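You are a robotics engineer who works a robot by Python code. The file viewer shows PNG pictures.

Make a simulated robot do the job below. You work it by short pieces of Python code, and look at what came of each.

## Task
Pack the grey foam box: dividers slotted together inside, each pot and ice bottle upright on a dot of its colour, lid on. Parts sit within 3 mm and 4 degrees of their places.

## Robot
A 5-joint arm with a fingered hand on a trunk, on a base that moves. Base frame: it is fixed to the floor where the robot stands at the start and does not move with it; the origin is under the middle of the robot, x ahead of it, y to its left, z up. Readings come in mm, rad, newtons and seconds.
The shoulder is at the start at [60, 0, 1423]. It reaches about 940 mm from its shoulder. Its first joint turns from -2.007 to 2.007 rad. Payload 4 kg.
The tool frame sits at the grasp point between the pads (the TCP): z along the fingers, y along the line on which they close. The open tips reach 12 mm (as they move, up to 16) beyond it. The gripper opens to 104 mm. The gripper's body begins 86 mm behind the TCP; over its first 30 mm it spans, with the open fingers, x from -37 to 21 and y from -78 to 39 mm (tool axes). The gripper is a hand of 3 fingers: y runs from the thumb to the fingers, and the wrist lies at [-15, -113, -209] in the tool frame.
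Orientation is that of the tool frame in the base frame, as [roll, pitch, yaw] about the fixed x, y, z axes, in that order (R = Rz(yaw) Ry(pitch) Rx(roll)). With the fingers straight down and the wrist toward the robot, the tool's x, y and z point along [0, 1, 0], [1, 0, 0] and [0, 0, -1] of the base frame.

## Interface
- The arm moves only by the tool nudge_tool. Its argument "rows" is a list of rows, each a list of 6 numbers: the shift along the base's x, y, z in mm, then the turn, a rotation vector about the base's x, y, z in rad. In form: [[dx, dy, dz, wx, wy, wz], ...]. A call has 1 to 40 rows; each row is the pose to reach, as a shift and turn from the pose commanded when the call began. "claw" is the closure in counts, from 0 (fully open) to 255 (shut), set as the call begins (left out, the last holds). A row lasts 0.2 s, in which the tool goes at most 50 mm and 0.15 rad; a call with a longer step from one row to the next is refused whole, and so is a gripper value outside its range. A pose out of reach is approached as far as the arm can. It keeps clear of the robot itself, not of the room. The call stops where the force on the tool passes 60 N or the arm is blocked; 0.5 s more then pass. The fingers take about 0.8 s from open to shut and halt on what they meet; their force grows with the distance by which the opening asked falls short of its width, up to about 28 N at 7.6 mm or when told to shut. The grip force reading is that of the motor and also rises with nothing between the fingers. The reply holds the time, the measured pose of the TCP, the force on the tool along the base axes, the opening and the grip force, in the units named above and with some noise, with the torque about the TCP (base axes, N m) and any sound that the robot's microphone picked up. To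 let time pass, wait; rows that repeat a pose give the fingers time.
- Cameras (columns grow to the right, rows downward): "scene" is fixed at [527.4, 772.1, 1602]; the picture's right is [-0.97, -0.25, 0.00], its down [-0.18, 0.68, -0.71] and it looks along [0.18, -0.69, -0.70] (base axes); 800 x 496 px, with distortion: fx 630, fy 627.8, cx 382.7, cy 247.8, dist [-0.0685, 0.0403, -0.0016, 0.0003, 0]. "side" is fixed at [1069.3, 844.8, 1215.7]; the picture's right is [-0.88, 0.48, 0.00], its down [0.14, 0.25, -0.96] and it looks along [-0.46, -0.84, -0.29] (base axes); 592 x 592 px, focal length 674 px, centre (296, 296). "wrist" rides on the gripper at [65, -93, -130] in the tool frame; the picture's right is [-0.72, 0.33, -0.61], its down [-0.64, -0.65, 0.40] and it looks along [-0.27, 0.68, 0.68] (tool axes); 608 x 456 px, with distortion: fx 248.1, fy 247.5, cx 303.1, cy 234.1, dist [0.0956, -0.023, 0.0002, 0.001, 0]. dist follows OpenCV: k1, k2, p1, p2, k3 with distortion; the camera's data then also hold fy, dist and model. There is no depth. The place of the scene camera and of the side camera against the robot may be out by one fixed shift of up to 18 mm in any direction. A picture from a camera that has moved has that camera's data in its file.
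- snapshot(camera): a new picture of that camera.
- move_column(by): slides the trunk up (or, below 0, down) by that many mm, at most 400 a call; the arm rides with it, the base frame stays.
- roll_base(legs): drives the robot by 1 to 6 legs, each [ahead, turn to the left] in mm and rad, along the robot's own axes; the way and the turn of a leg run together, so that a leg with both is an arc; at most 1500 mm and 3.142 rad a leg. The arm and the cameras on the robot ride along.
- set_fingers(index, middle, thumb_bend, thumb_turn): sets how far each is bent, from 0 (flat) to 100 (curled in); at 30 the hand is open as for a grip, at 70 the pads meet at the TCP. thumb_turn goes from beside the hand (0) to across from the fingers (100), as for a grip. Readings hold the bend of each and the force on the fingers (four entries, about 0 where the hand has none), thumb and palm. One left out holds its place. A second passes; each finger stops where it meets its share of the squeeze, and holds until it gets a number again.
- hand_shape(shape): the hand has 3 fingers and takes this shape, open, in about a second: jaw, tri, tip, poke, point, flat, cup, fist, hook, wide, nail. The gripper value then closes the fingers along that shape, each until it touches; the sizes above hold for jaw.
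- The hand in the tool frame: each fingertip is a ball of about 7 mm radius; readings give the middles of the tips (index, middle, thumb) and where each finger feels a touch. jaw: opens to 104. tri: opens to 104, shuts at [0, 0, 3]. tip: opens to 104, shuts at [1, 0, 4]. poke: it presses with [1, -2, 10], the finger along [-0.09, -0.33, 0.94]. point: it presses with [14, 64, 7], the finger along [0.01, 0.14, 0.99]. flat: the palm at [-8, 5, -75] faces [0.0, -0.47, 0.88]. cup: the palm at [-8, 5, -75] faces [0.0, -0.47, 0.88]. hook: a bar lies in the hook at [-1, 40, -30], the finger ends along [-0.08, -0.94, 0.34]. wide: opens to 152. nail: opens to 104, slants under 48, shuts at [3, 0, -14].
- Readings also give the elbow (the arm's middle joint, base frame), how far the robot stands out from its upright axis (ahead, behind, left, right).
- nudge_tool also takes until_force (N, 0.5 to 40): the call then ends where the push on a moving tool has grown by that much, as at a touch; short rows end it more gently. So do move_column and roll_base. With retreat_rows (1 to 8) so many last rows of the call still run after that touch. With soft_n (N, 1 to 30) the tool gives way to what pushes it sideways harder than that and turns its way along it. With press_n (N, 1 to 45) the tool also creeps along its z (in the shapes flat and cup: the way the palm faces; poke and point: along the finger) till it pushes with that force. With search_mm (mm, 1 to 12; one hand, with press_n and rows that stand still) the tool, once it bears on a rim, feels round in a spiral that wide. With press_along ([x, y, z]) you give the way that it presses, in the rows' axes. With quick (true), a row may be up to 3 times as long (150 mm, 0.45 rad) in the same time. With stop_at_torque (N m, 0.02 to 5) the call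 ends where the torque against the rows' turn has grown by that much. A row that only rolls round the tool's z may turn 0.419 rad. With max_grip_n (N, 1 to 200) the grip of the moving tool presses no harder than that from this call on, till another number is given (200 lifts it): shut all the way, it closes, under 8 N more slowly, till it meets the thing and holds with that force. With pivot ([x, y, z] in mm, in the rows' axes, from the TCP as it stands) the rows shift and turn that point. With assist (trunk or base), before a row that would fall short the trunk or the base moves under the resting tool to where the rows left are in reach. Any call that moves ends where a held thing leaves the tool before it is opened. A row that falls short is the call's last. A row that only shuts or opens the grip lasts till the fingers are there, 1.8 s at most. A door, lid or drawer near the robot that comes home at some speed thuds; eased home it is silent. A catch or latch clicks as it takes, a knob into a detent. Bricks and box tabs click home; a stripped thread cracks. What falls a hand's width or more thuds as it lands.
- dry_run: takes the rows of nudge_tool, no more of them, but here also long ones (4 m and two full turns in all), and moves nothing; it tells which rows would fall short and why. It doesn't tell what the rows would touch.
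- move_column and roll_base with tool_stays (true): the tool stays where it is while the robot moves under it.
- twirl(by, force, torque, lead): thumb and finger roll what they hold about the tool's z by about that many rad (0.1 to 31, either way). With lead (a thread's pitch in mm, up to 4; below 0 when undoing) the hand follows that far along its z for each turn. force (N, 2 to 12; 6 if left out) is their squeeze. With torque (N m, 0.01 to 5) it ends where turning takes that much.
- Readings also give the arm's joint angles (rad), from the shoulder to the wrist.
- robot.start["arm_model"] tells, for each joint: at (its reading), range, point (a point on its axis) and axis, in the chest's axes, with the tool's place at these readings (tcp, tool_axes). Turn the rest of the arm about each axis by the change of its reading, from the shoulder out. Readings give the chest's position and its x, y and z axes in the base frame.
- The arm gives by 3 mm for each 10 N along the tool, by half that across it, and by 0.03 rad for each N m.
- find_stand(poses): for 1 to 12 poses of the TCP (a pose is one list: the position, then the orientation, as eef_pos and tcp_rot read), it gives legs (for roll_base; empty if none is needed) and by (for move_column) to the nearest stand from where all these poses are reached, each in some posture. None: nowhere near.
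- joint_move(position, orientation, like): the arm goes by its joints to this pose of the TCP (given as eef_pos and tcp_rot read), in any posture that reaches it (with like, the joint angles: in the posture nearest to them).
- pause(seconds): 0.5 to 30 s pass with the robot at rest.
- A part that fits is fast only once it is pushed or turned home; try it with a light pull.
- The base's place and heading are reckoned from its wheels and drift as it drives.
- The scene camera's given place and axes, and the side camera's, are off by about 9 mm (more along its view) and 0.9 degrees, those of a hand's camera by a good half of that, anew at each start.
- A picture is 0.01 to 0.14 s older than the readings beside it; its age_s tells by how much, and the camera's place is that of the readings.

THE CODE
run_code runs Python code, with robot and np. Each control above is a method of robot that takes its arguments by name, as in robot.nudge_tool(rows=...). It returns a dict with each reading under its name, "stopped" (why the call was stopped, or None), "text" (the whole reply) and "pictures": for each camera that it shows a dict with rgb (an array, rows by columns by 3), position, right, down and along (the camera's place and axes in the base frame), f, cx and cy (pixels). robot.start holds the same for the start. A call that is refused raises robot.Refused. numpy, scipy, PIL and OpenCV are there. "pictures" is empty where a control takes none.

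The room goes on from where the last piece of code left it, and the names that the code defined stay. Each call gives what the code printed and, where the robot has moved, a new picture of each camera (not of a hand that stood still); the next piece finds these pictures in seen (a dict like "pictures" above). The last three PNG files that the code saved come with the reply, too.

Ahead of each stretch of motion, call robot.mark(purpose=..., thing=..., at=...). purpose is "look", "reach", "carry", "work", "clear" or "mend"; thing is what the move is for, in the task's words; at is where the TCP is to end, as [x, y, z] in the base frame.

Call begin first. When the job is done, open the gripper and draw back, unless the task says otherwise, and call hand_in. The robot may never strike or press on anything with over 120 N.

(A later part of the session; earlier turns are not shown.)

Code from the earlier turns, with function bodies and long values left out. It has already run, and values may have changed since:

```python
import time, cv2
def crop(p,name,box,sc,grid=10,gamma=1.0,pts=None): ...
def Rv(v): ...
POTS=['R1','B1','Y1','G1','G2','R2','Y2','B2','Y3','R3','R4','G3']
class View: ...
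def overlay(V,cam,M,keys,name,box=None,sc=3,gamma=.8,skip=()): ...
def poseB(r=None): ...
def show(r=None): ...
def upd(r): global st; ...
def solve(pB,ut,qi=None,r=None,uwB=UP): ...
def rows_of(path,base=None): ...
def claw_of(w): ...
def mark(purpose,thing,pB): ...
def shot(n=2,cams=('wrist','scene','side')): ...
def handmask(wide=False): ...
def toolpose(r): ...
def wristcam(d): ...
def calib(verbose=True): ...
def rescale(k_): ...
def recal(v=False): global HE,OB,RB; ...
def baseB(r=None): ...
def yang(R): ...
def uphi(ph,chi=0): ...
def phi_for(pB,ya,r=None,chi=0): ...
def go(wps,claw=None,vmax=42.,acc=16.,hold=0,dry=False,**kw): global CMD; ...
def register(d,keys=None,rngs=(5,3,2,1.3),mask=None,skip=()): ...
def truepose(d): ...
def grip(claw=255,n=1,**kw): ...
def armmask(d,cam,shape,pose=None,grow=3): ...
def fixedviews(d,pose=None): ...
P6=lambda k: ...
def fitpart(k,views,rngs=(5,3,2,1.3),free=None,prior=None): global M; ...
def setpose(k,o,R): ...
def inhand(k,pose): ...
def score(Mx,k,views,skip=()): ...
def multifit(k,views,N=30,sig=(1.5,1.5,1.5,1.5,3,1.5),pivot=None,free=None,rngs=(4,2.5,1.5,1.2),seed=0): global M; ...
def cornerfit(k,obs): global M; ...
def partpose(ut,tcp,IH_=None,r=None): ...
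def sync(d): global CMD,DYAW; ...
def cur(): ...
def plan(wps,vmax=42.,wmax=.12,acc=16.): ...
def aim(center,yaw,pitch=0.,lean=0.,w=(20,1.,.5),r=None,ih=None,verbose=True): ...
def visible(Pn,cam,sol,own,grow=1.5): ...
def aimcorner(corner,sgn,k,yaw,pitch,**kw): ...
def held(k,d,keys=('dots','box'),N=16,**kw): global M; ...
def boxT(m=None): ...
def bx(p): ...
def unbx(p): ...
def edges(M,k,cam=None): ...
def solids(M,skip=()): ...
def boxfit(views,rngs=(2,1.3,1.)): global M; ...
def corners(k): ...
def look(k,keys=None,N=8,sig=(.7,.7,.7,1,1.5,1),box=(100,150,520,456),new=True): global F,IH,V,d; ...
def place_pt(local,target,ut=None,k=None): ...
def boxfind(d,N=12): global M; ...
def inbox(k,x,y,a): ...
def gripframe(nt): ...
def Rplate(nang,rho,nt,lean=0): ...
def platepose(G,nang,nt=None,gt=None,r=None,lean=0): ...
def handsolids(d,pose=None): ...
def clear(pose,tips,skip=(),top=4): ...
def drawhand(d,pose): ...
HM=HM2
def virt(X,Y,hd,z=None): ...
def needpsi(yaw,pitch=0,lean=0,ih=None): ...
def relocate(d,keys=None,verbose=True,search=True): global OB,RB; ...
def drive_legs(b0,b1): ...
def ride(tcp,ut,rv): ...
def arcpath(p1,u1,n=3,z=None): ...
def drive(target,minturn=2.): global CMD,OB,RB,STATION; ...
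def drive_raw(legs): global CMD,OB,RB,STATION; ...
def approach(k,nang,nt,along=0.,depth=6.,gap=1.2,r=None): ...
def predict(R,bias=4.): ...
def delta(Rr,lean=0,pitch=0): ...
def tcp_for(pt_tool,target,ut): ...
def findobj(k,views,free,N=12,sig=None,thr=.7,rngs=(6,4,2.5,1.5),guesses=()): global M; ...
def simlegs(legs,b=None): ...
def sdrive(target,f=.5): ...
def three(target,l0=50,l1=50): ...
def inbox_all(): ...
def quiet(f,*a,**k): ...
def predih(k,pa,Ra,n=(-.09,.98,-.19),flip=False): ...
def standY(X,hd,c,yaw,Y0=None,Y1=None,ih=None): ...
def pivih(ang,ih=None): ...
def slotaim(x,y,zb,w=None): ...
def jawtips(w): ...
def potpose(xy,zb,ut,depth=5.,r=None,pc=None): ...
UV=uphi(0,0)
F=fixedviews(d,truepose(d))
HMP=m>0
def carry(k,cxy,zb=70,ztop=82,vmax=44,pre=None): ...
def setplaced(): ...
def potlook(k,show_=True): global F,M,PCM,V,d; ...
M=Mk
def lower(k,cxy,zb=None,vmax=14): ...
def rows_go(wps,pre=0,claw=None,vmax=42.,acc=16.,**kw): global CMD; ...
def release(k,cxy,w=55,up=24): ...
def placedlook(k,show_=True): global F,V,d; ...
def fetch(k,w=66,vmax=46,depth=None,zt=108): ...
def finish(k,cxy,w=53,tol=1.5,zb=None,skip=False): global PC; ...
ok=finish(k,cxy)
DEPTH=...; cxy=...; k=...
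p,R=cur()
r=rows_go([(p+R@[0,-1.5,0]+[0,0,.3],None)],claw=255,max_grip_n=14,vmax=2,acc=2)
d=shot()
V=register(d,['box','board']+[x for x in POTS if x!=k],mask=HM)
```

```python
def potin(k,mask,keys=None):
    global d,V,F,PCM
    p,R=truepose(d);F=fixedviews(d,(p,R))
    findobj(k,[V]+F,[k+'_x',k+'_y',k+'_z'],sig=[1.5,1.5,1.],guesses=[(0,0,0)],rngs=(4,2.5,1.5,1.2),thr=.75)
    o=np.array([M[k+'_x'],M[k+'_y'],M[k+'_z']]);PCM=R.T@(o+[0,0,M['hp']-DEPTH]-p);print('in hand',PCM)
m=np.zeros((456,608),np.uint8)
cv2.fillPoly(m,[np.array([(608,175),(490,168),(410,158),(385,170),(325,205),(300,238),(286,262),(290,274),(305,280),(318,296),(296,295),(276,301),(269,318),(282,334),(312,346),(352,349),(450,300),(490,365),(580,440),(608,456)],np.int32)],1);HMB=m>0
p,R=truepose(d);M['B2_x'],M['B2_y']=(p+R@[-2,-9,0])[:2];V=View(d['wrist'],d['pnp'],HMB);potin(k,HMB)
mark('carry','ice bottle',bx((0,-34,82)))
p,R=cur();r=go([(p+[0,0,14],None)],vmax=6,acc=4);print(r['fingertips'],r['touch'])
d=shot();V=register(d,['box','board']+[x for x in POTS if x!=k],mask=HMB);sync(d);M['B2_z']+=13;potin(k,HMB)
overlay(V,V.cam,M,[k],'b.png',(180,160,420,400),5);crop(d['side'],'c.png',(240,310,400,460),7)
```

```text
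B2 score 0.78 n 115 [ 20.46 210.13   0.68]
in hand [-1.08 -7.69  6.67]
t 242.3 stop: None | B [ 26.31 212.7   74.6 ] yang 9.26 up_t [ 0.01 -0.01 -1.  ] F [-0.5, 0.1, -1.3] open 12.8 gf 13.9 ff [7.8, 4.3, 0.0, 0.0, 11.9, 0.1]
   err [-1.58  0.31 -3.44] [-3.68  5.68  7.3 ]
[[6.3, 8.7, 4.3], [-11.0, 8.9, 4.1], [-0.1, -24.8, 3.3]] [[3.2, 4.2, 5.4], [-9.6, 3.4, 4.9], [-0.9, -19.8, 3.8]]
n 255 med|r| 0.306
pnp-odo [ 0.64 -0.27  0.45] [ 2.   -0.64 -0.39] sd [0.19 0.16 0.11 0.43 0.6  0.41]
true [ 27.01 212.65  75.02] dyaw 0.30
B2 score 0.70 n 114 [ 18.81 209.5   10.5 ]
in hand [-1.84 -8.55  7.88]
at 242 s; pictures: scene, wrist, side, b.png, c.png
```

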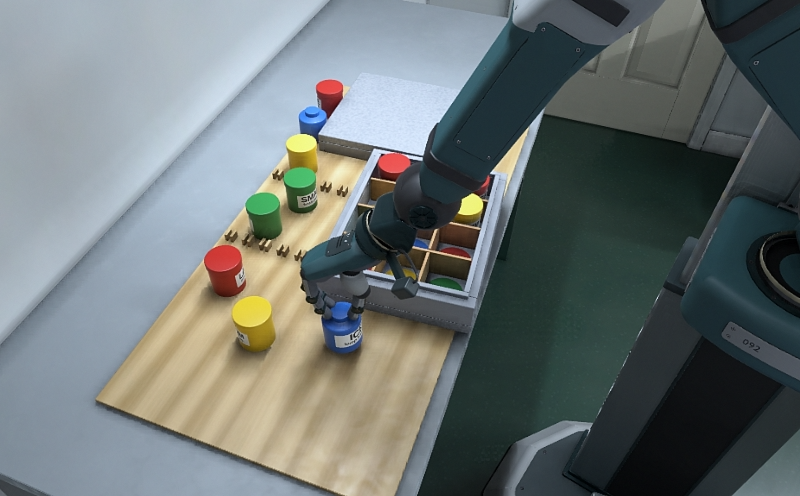

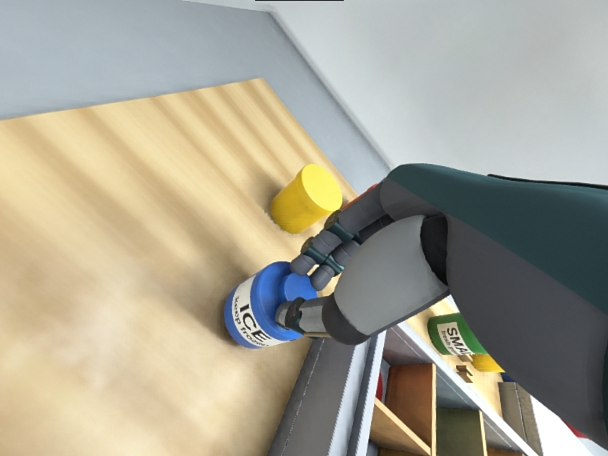

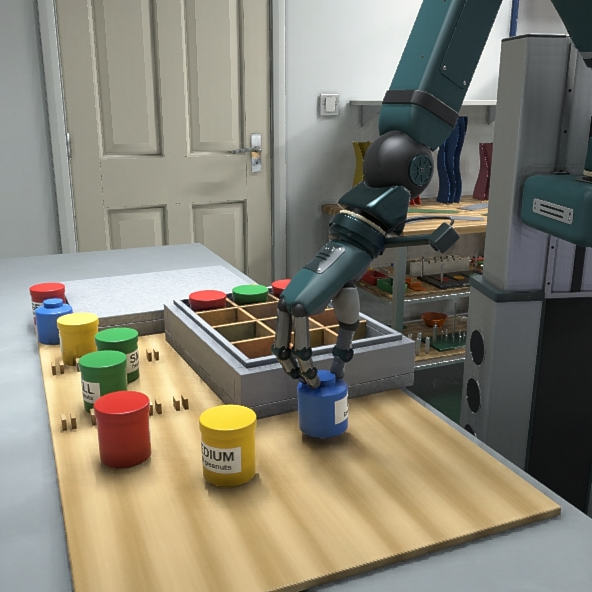

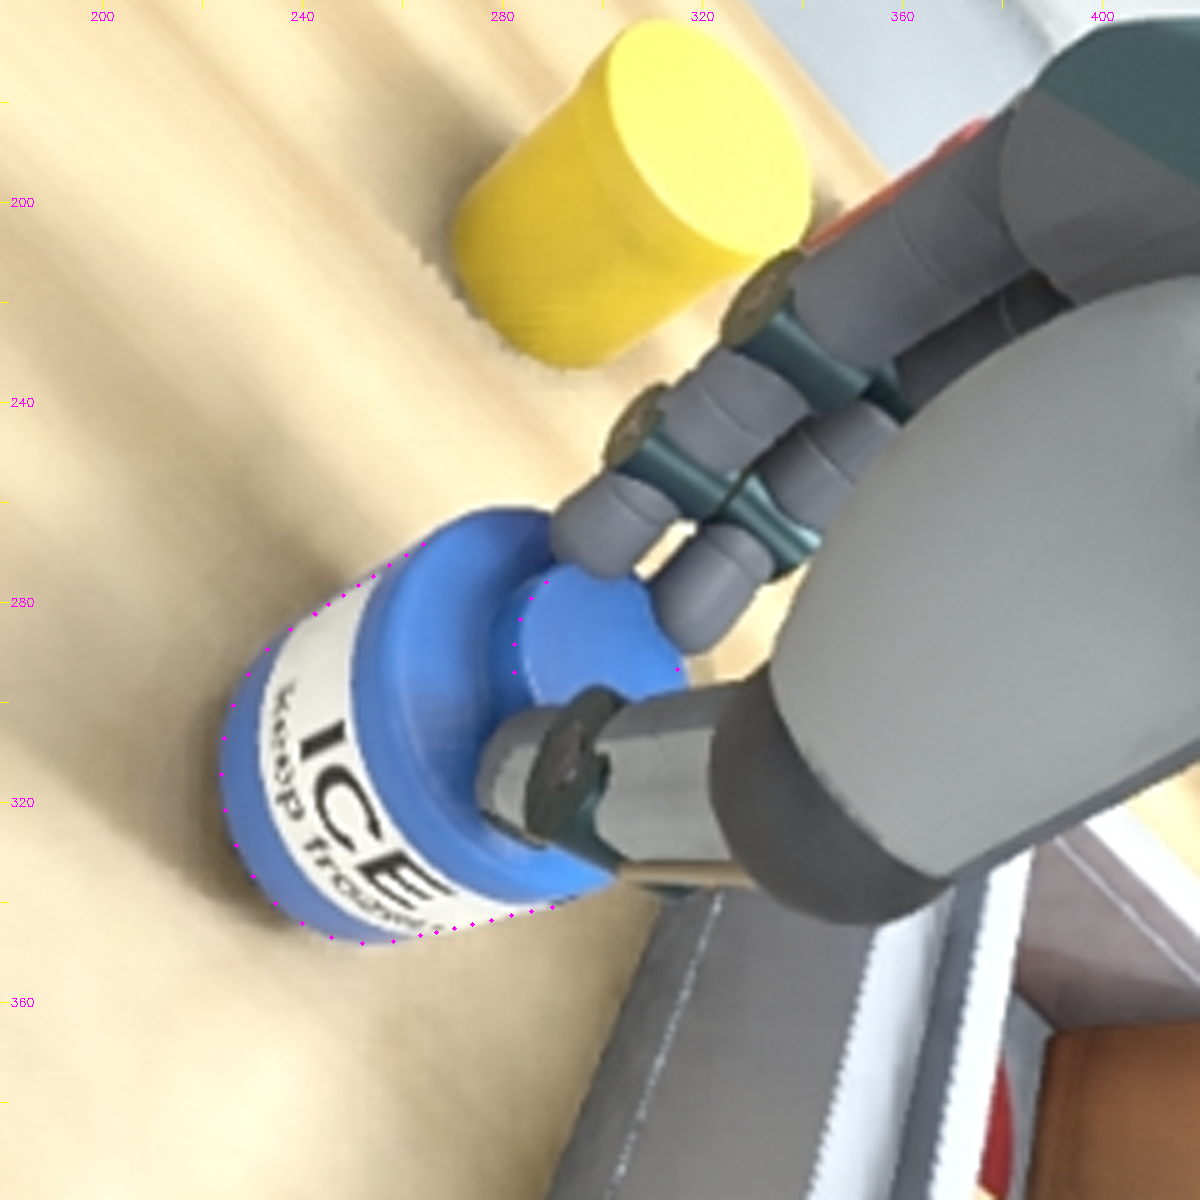

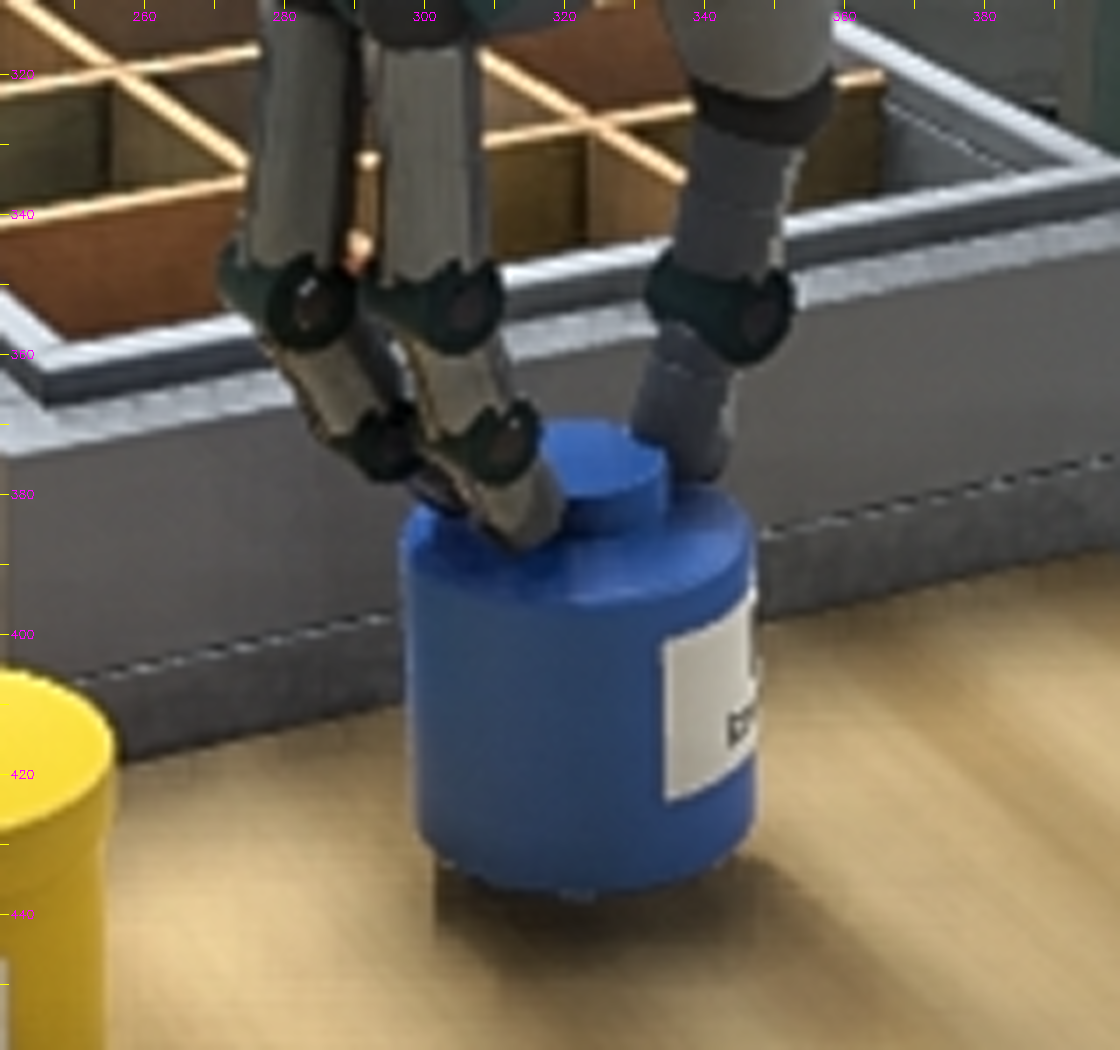

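```python
PC=PCM.copy();HMP_pot=HMP;HMP=HMB
p,R=cur();c=bx((*cxy,0));t,Rb,q,e=potpose(c,70,UV,depth=DEPTH);u=np.r_[(t-p)[:2]/np.linalg.norm((t-p)[:2]),0]
mark('carry','ice bottle',t-[0,0,52])
r=go([(p+[0,0,42]+u*3,UV),(np.r_[p[:2],143]+u*34,UV),(np.r_[t[:2],147]-u*45,UV),(t+[0,0,4]-u*1.5,UV),(t,UV)],vmax=36,acc=8)
print(r['fingertips'],r['touch']);potlook(k)
```

```text
t 245.5 stop: None | B [ -6.85 -46.94 133.49] yang -19.10 up_t [-0. -0. -1.] F [0.1, 1.0, -1.1] open 13.1 gf 14.0 ff [10.9, 4.3, 0.0, 0.0, 12.9, 0.0]
   err [-1.66  1.33 -1.07] [-0.8   3.    3.46]
[[5.3, 8.4, 3.4], [-10.9, 8.2, 4.4], [1.7, -24.2, 2.3]] [[3.5, 5.4, 4.6], [-8.5, 3.2, 4.3], [0.6, -21.0, 4.1]]
n 869 med|r| 0.228
pnp-odo [ 0.57 -0.45 -0.26] [-1.55  0.97  0.01] sd [0.08 0.08 0.06 0.27 0.31 0.14]
true [ -6.4  -47.58 133.31] dyaw -0.15
B2 score 0.70 n 111 [-14.95 -47.26  68.23]
pot in box [ -1.07 -33.99  68.23] in hand [-2.46 -8.16  8.43] box -16.3 -13.3 4.02
at 246 s; pictures: scene, wrist, side, a.png
```

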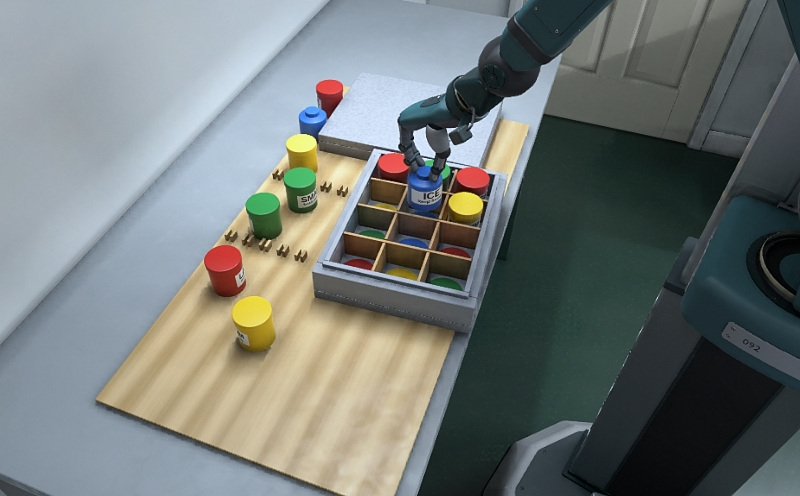

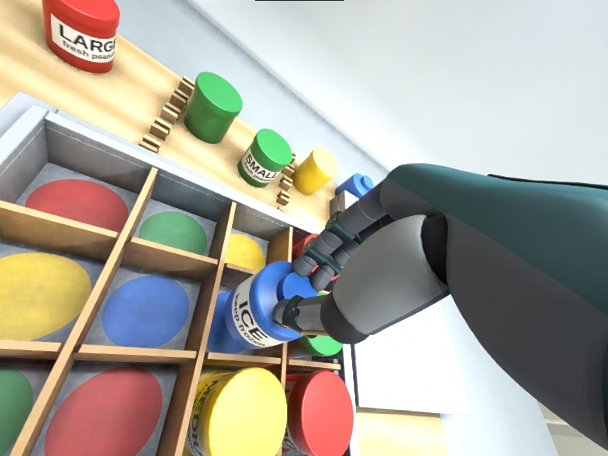

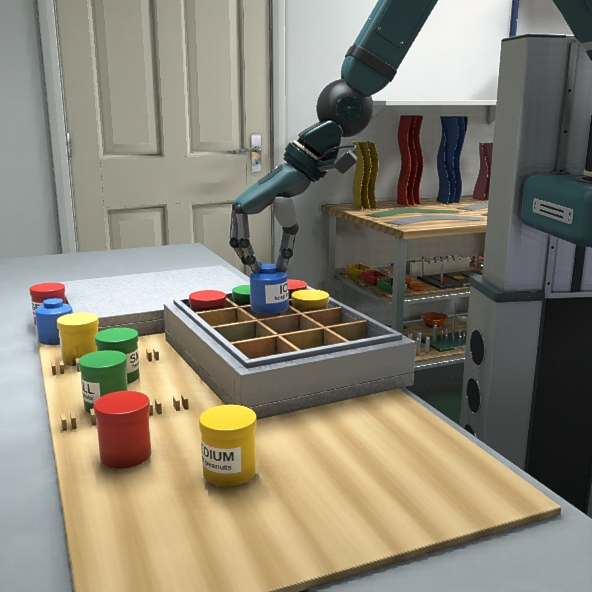

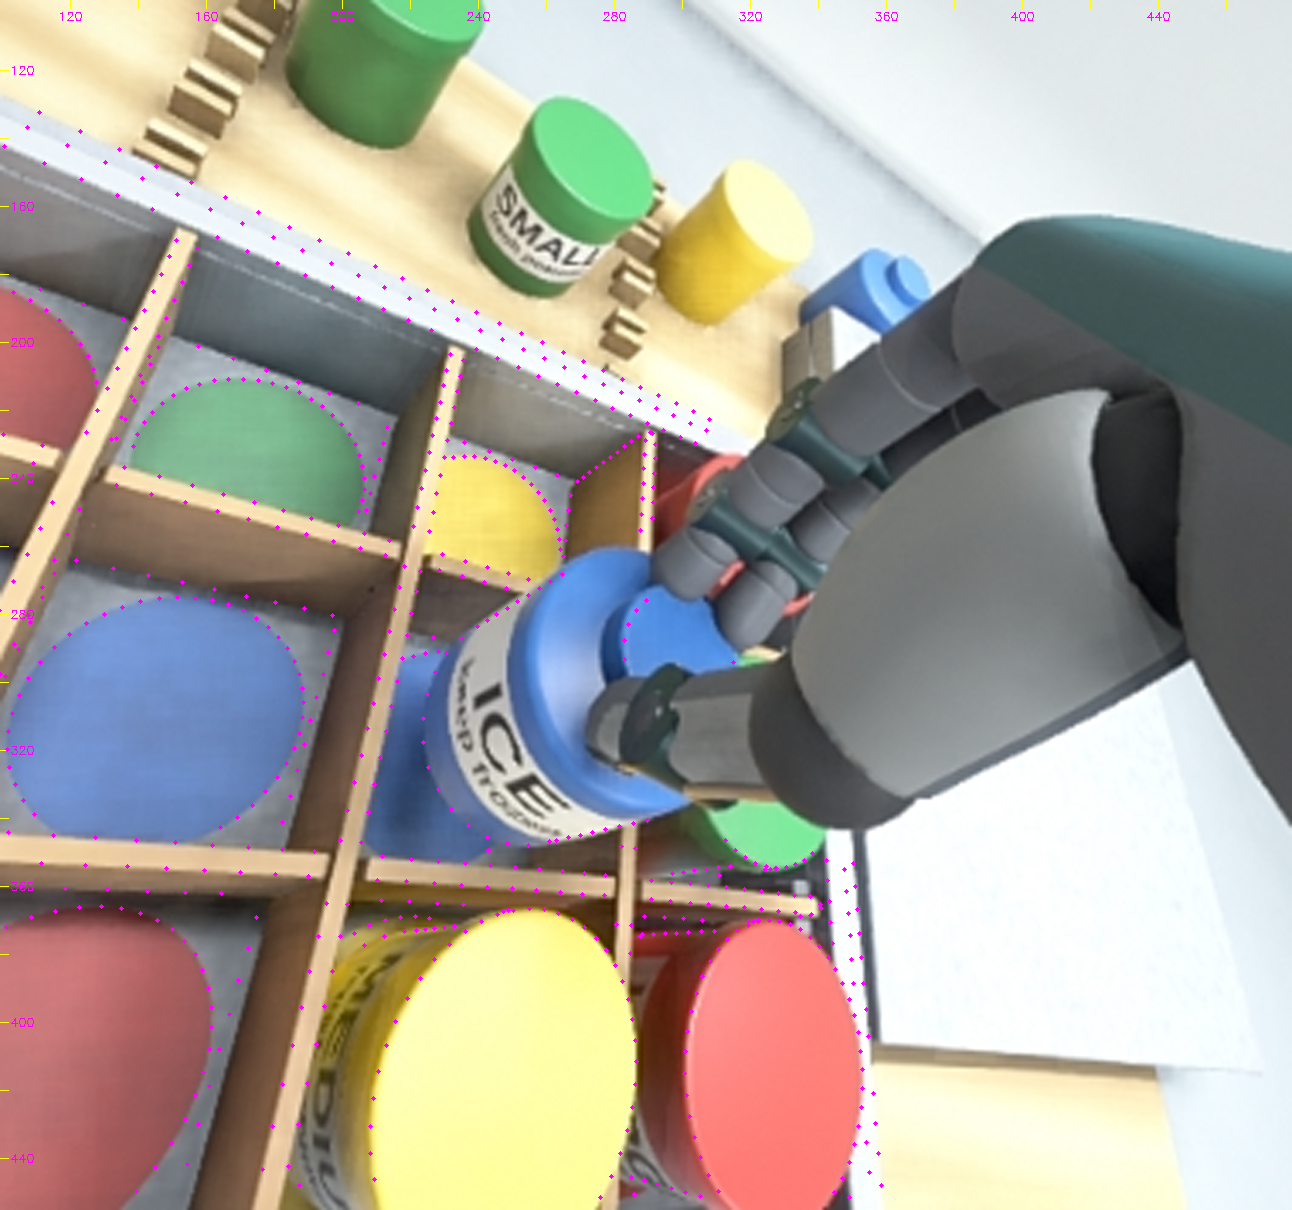

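```python
PCB=PCM.copy()
r=lower(k,cxy,vmax=12,zb=M['zf']+.6);print(r['fingertips'])
PC=PCB.copy();potlook(k);p,R=truepose(d);print('from hand pose',unbx(p+R@PCB-[0,0,M['hp']-DEPTH]))
```

```text
t 247.2 stop: None | B [ -4.46 -47.55  85.39] yang -18.99 up_t [-0. -0. -1.] F [0.2, 0.1, -0.7] open 12.3 gf 13.7 ff [10.5, 5.1, 0.1, 0.0, 13.8, 0.0]
   err [ 0.87 -0.04  1.94] [ 1.55 -0.97 -1.33]
[[5.6, 8.3, 3.1], [-10.9, 8.2, 4.4], [-0.3, -25.3, 3.4]]
n 732 med|r| 0.249
pnp-odo [-0.56  0.44 -0.92] [-1.35 -0.35 -1.43] sd [0.06 0.07 0.05 0.26 0.27 0.15]
true [ -5.11 -47.38  84.62] dyaw -0.12
B2 score 0.74 n 40 [-11.45 -47.6   19.19]
pot in box [  2.4  -34.58  19.19] in hand [-2.25 -5.9   8.77] box -16.3 -13.3 4.01
from hand pose [  0.24 -33.88  19.53]
at 247 s; pictures: scene, wrist, side, a.png
```

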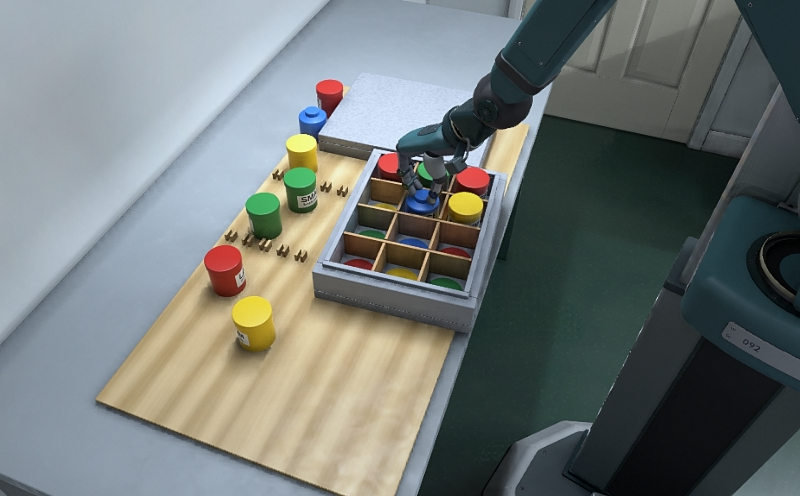

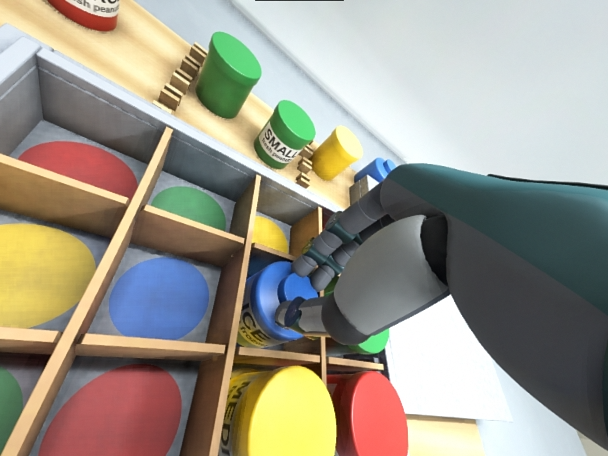

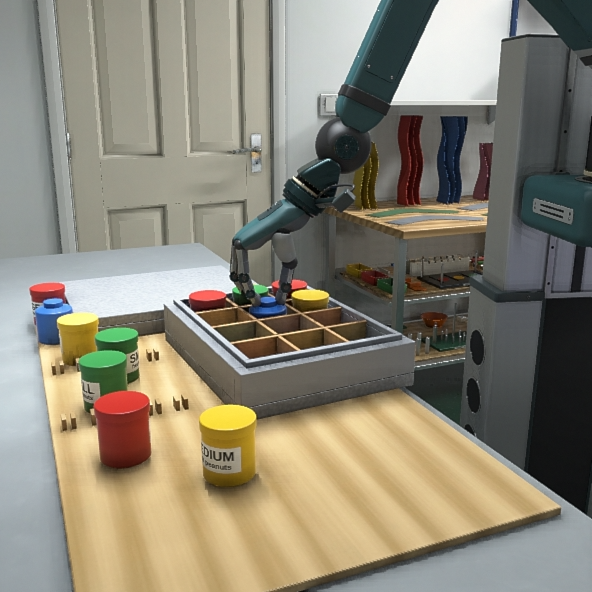

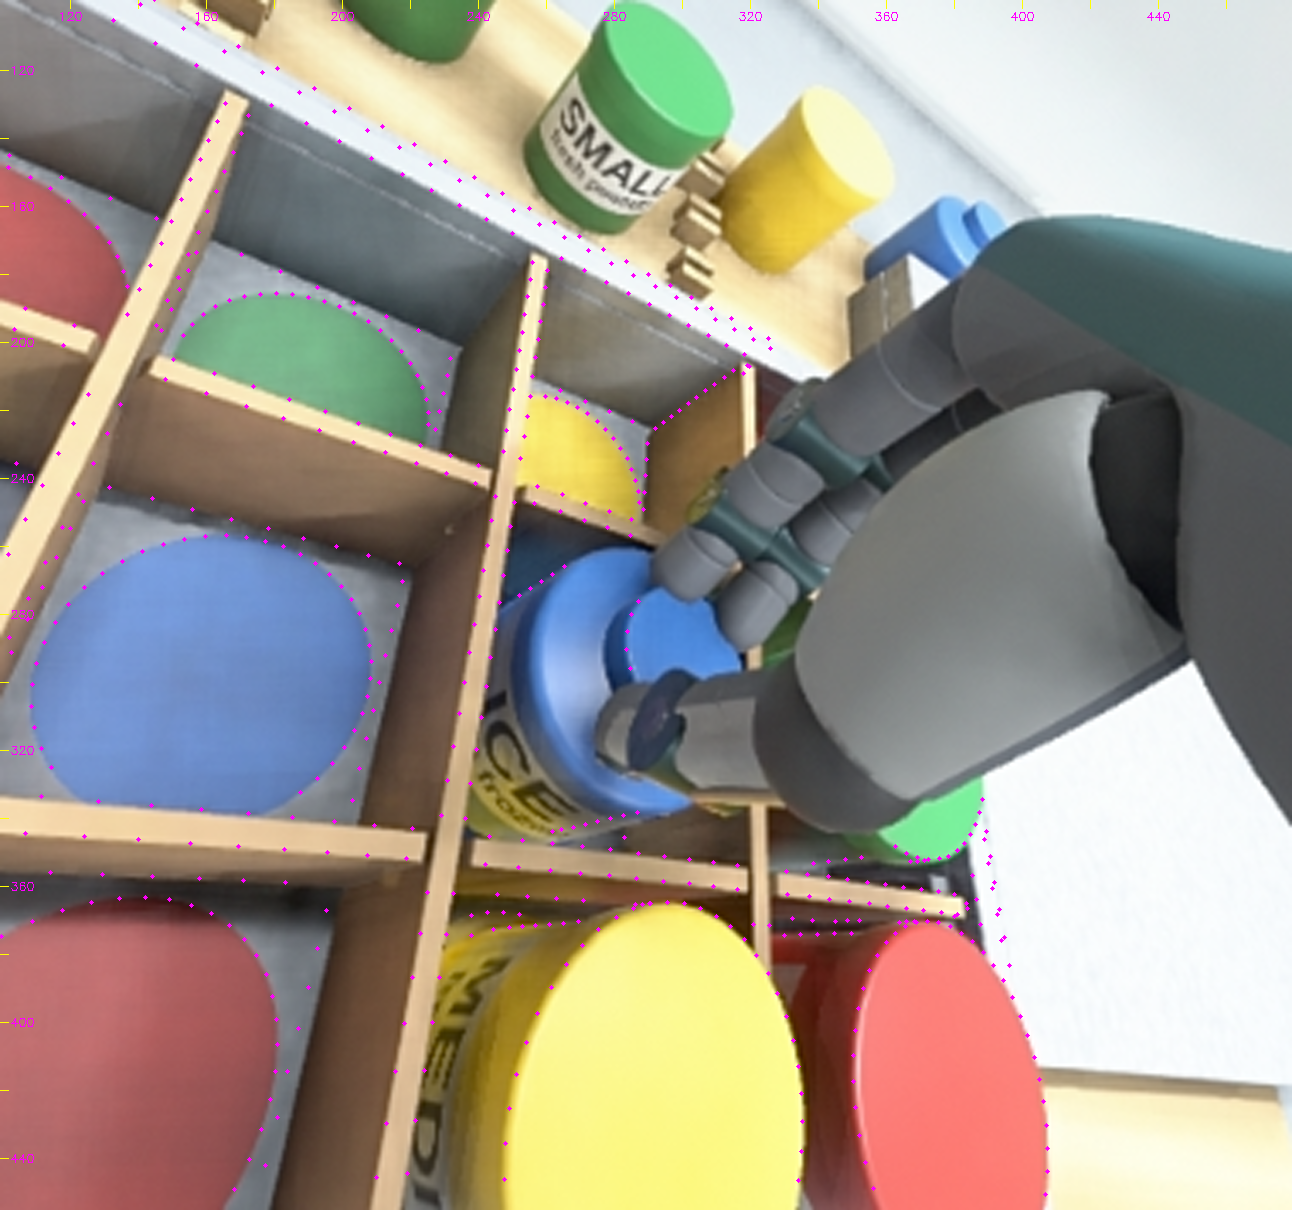

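```python
p,R=cur();mark('clear','ice bottle',p+[0,0,22])
r=go([(p+[0,0,-1.2],None)],vmax=2,acc=2)
r=release(k,cxy,w=40,up=22);HMP=HMP_pot;placedlook(k)
```

```text
t 247.8 stop: None | B [ -5.41 -47.92  83.49] yang -18.99 up_t [-0. -0. -1.] F [-0.8, -0.2, 0.0] open 12.4 gf 14.3 ff [10.5, 5.7, 0.0, 0.0, 14.2, 0.0]
   err [-0.3  -0.54  0.07] [ 0.7  -1.54 -0.73]
t 250.1 stop: None | B [ -5.89 -47.08 105.19] yang -18.99 up_t [-0. -0. -1.] F [-1.0, 0.9, -0.2] open 40.9 gf 0.0 ff [0.0, 0.0, 0.0, 0.1, 0.0, 0.0]
n 779 med|r| 0.247
pnp-odo [ 0.39 -0.09 -0.29] [-1.01  2.   -1.51] sd [0.07 0.07 0.06 0.26 0.3  0.15]
true [ -5.89 -47.4  104.86] dyaw -0.15
B2 score 0.76 n 78 [-12.72 -46.97]
PLACED B2 [  1.16 -33.86  17.77] box -16.2 -13.3 4.01
at 250 s; pictures: scene, wrist, side, a.png
```

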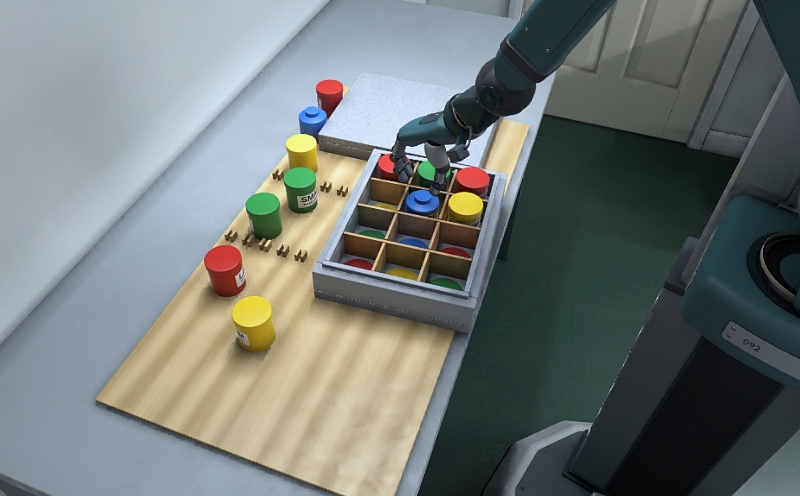

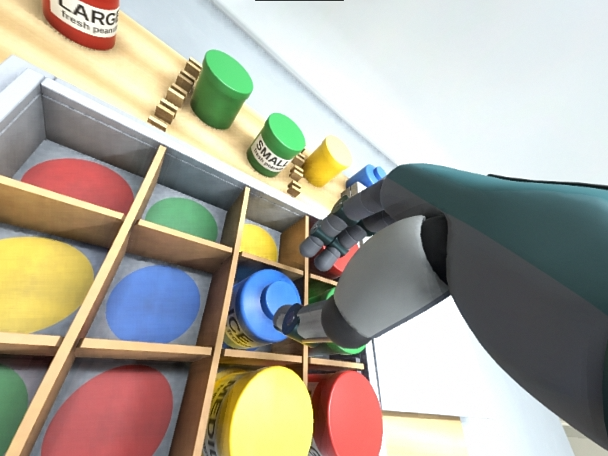

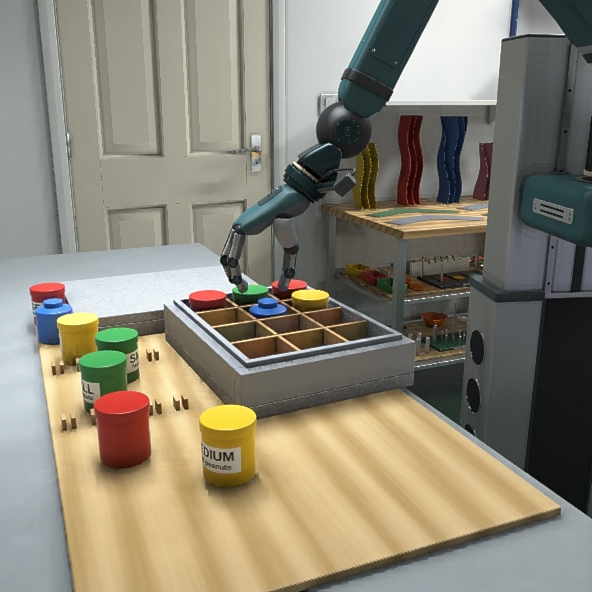

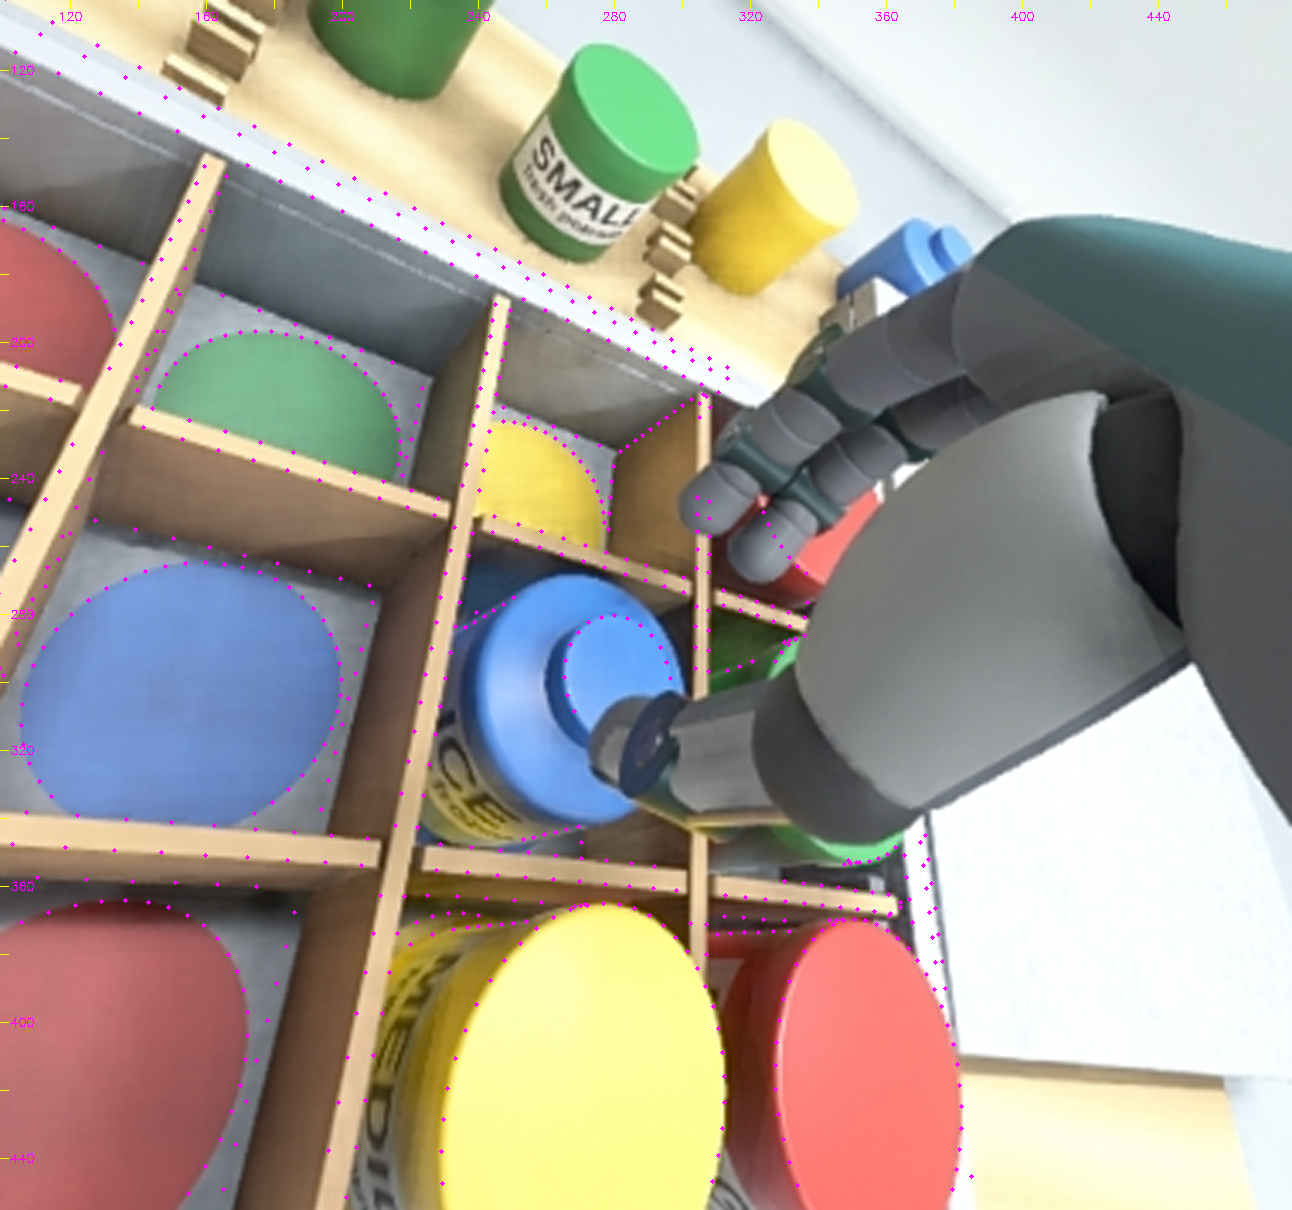

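```python
PC=np.array([-1.6,-.6,3.4]);DEPTH=4.5
k='Y2';cxy=(68,-34)
r=fetch(k,zt=112);assert 42<r['opening']<50 and r['gripper_force']>8
r=carry(k,cxy,zb=44,ztop=82);potlook(k,False)
if abs(unbx(np.array([M[k+'_x'],M[k+'_y'],0]))[:2]-cxy).max()<5: ok=finish(k,cxy)
```

```text
t 252.9 stop: None | B [139.39 246.68  60.32] yang 10.80 up_t [-0.  0. -1.] F [-0.5, -0.2, 1.5] open 65.0 gf 0.0 ff [0.0, 0.0, 0.0, 0.1, 0.0, 0.0]
   err [ 1.76 -0.82  0.43] [ 0.02 -1.63 -1.91]
t 254.2 stop: None | B [139.31 246.57  60.72] yang 10.69 up_t [-0.  0. -1.] F [0.1, 0.1, -1.2] open 47.9 gf 12.0 ff [4.2, 2.0, 0.0, 0.1, 6.2, 0.0]
[[5.7, 30.6, 3.8], [-10.7, 28.7, 3.9], [0.9, -33.4, 2.9]] [[5.8, 24.7, 3.4], [-10.1, 23.7, 3.9], [0.1, -27.2, 2.5]]
t 257.3 stop: None | B [ 53.43 -41.49 104.45] yang -16.64 up_t [-0. -0. -1.] F [0.2, 0.1, 0.2] open 44.9 gf 11.5 ff [7.2, 4.2, 0.1, 0.0, 11.3, 0.0]
   err [-1.57 -0.41  0.57] [-0.02  2.68 -0.22]
n 567 med|r| 0.249
pnp-odo [ 1.33  0.1  -0.31] [-0.27  0.8   0.31] sd [0.08 0.07 0.07 0.27 0.38 0.19]
true [ 54.69 -41.4  104.11] dyaw -0.06
Y2 score 0.76 n 116 [ 54.3  -40.99  42.55]
pot in box [ 68.38 -32.62  42.55] in hand [ 0.29 -0.47  5.08] box -16.2 -13.2 4.02
t 258.6 stop: None | B [ 53.77 -42.14  81.15] yang -16.70 up_t [-0. -0. -1.] F [-0.5, 0.5, -0.7] open 45.4 gf 11.5 ff [7.8, 4.1, 0.0, 0.0, 11.8, 0.1]
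   err [-0.63  0.66  0.83] [-0.69 -0.51  0.12]
n 514 med|r| 0.249
pnp-odo [ 1.13 -1.3  -0.96] [-0.42  0.89  0.22] sd [0.06 0.07 0.06 0.3  0.34 0.21]
true [ 54.81 -43.49  80.17] dyaw -0.03
Y2 score 0.85 n 88 [ 53.92 -42.13  19.76]
pot in box [ 67.93 -33.74  19.76] in hand [ 1.05 -1.22  3.93] box -16.2 -13.2 4.03
t 260.5 stop: None | B [ 56.23 -42.42 104.15] yang -16.70 up_t [-0. -0. -1.] F [-0.8, 0.6, 0.8] open 52.6 gf 0.1 ff [0.1, 0.0, 0.0, 0.0, 0.0, 0.0]
n 590 med|r| 0.243
pnp-odo [-0.46 -1.11  0.36] [0.1  2.57 0.57] sd [0.08 0.07 0.07 0.27 0.37 0.19]
true [ 55.5  -43.48 104.32] dyaw -0.03
Y2 score 0.85 n 144 [ 54.28 -42.21]
PLACED Y2 [ 68.25 -33.84  17.77] box -16.2 -13.2 4.02
at 261 s; pictures: scene, wrist, side, a.png
```

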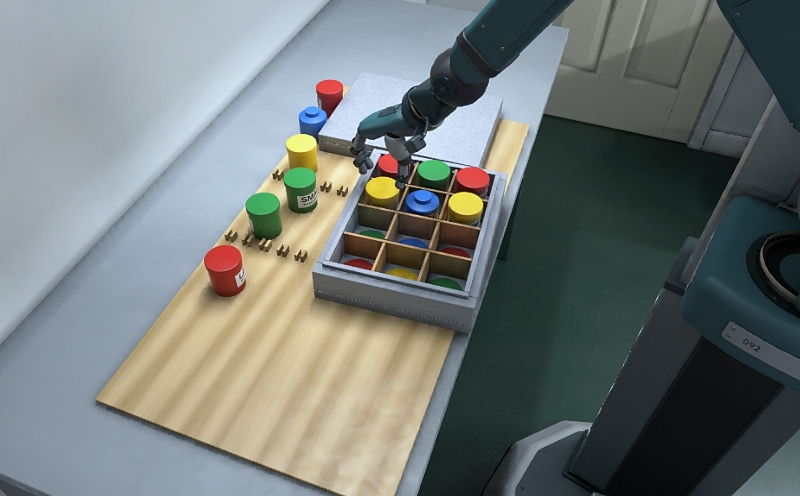

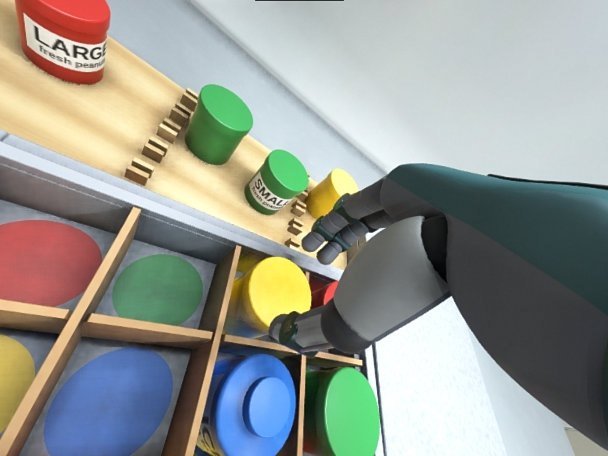

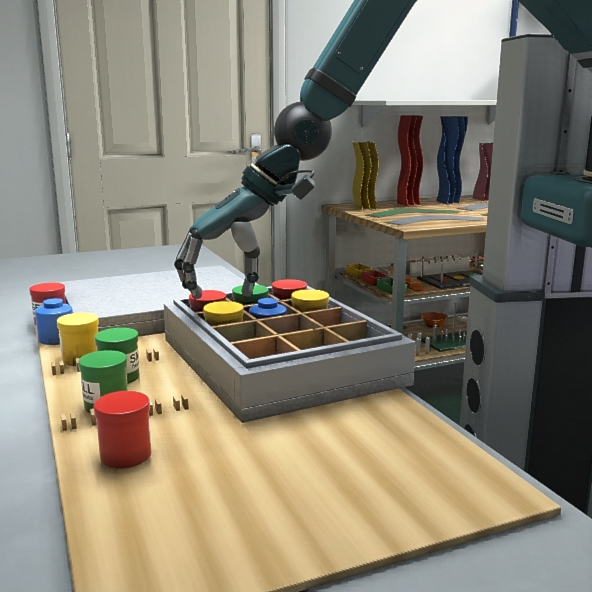

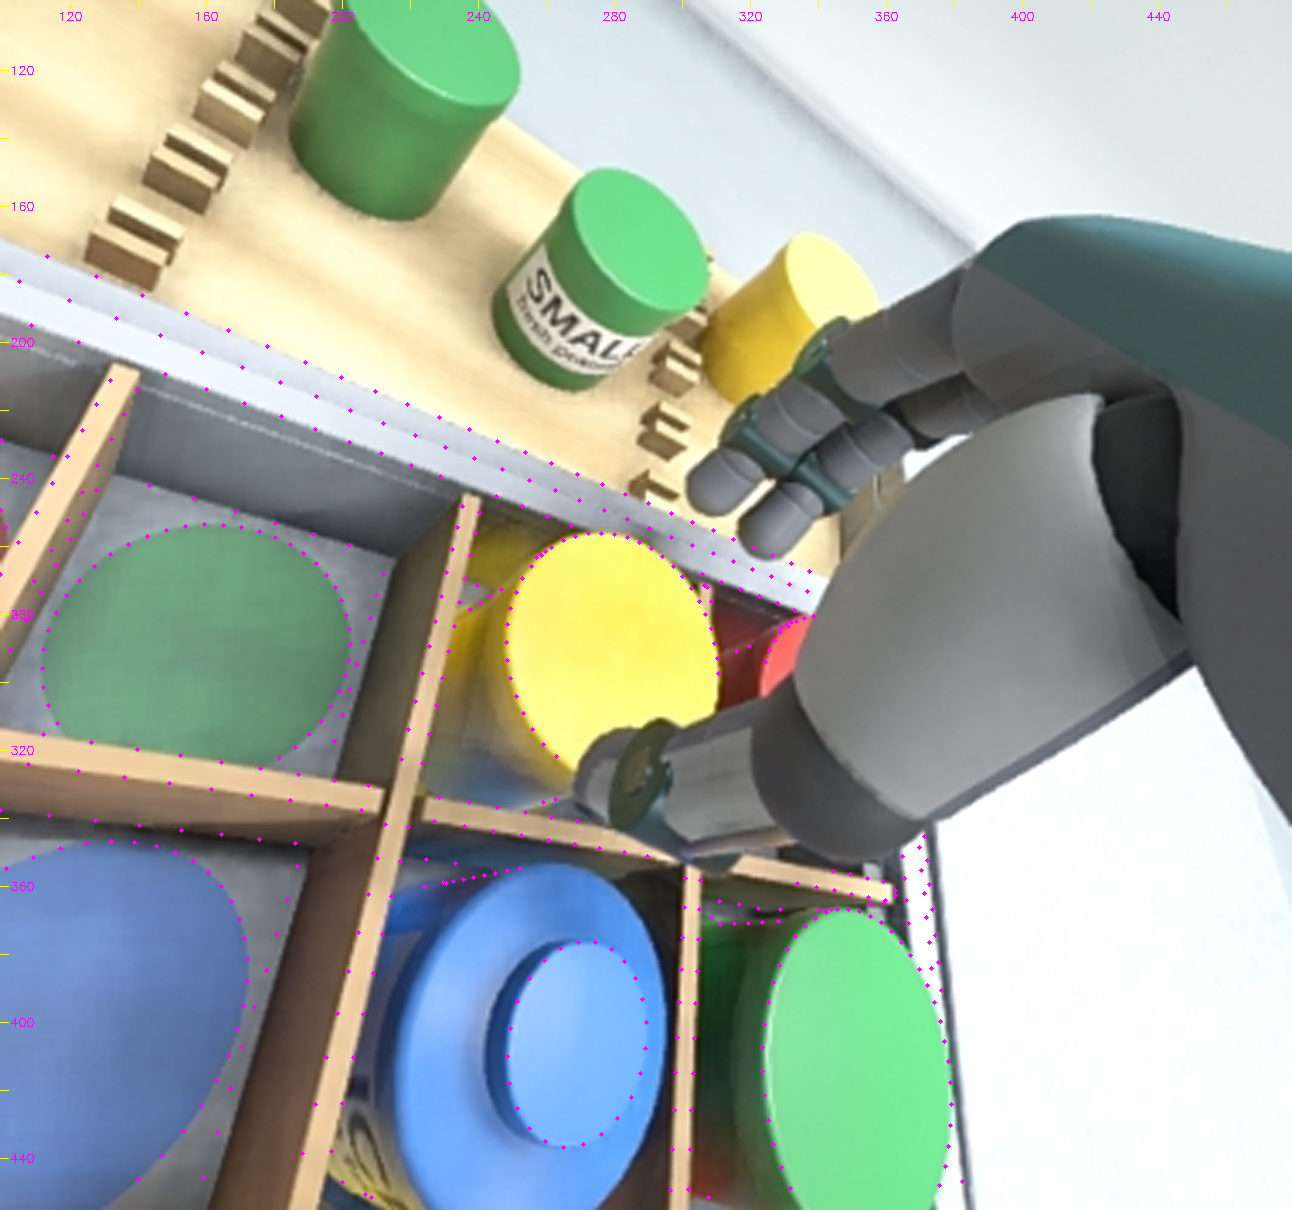

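```python
for kk in('G1','G2','R2','Y1'): findobj(kk,[V]+F,[kk+'_x',kk+'_y'],sig=[1.5,1.5],guesses=[(0,0)],rngs=(4,2.5,1.5,1.2))
k='G1';cxy=(-68,102)
r=fetch(k,zt=110);assert 42<r['opening']<50 and r['gripper_force']>8
r=carry(k,cxy,zb=44,ztop=88);potlook(k)
Mk=dict(M)
for kk in ('S1','S3'):
    findobj(kk,[V]+F,P6(kk),sig=[.5,.5,.3,.003,.01,.003],guesses=[(0,0,0,0,-.04,0),(0,)*6],rngs=(3,2,1.5,1.2));corners(kk)
M=Mk
```

```text
G1 score 0.86 n 240 [200.84 -36.1 ]
G2 score 0.82 n 243 [228.53  44.28]
R2 score 0.82 n 221 [226.34 173.03]
Y1 score 0.82 n 187 [ 240.78 -124.34]
t 262.6 stop: None | B [200.48 -33.    61.2 ] yang -12.97 up_t [ 0.    0.01 -1.  ] F [0.2, -0.5, 0.0] open 64.5 gf 0.1 ff [0.1, 0.0, 0.1, 0.1, 0.0, 0.0]
   err [-1.3   1.68  1.32] [ 1.82 -6.19 -3.69]
t 264.1 stop: None | B [200.38 -33.01  61.4 ] yang -12.97 up_t [ 0.    0.01 -1.  ] F [0.0, 0.2, 0.0] open 46.0 gf 12.2 ff [7.0, 4.2, 0.0, 0.0, 10.9, 0.0]
[[5.7, 30.0, 4.8], [-11.1, 29.3, 4.1], [0.4, -31.7, 2.8]] [[4.3, 24.9, 4.7], [-10.2, 25.6, 4.1], [-0.7, -27.1, 4.6]]
t 267.3 stop: None | B [-91.53  86.57 104.59] yang -5.64 up_t [ 0.01  0.   -1.  ] F [0.3, -0.6, -0.1] open 45.4 gf 11.7 ff [7.0, 4.6, 0.0, 0.1, 11.6, 0.0]
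   err [-1.11  1.29  0.71] [ 5.64 -4.2  -3.79]
n 757 med|r| 0.205
pnp-odo [ 0.63 -0.02 -0.57] [-1.85  0.23 -1.88] sd [0.06 0.08 0.13 0.34 0.34 0.18]
true [-91.07  86.15 104.14] dyaw -0.08
G1 score 0.72 n 112 [-91.19  83.62  43.57]
pot in box [-68.   101.81  43.57] in hand [-2.54  0.12  4.08] box -16.3 -13.2 4.00
S1 score 0.91 n 113 [-20.4   53.47  17.82   4.02  -3.01   0.05]
in box: bottom [-98.39  66.76  17.9 ] [99.41 66.82 17.74] top [-98.35  69.28  65.65] [99.45 69.33 65.49]
S3 score 0.91 n 116 [-15.77 -14.14  17.84   3.92  -2.81   0.08]
in box: bottom [-98.49  -0.82  17.97] [99.31 -1.13 17.7 ] top [-98.42   1.52  65.73] [99.38  1.21 65.46]
at 267 s; pictures: scene, wrist, side, a.png
```

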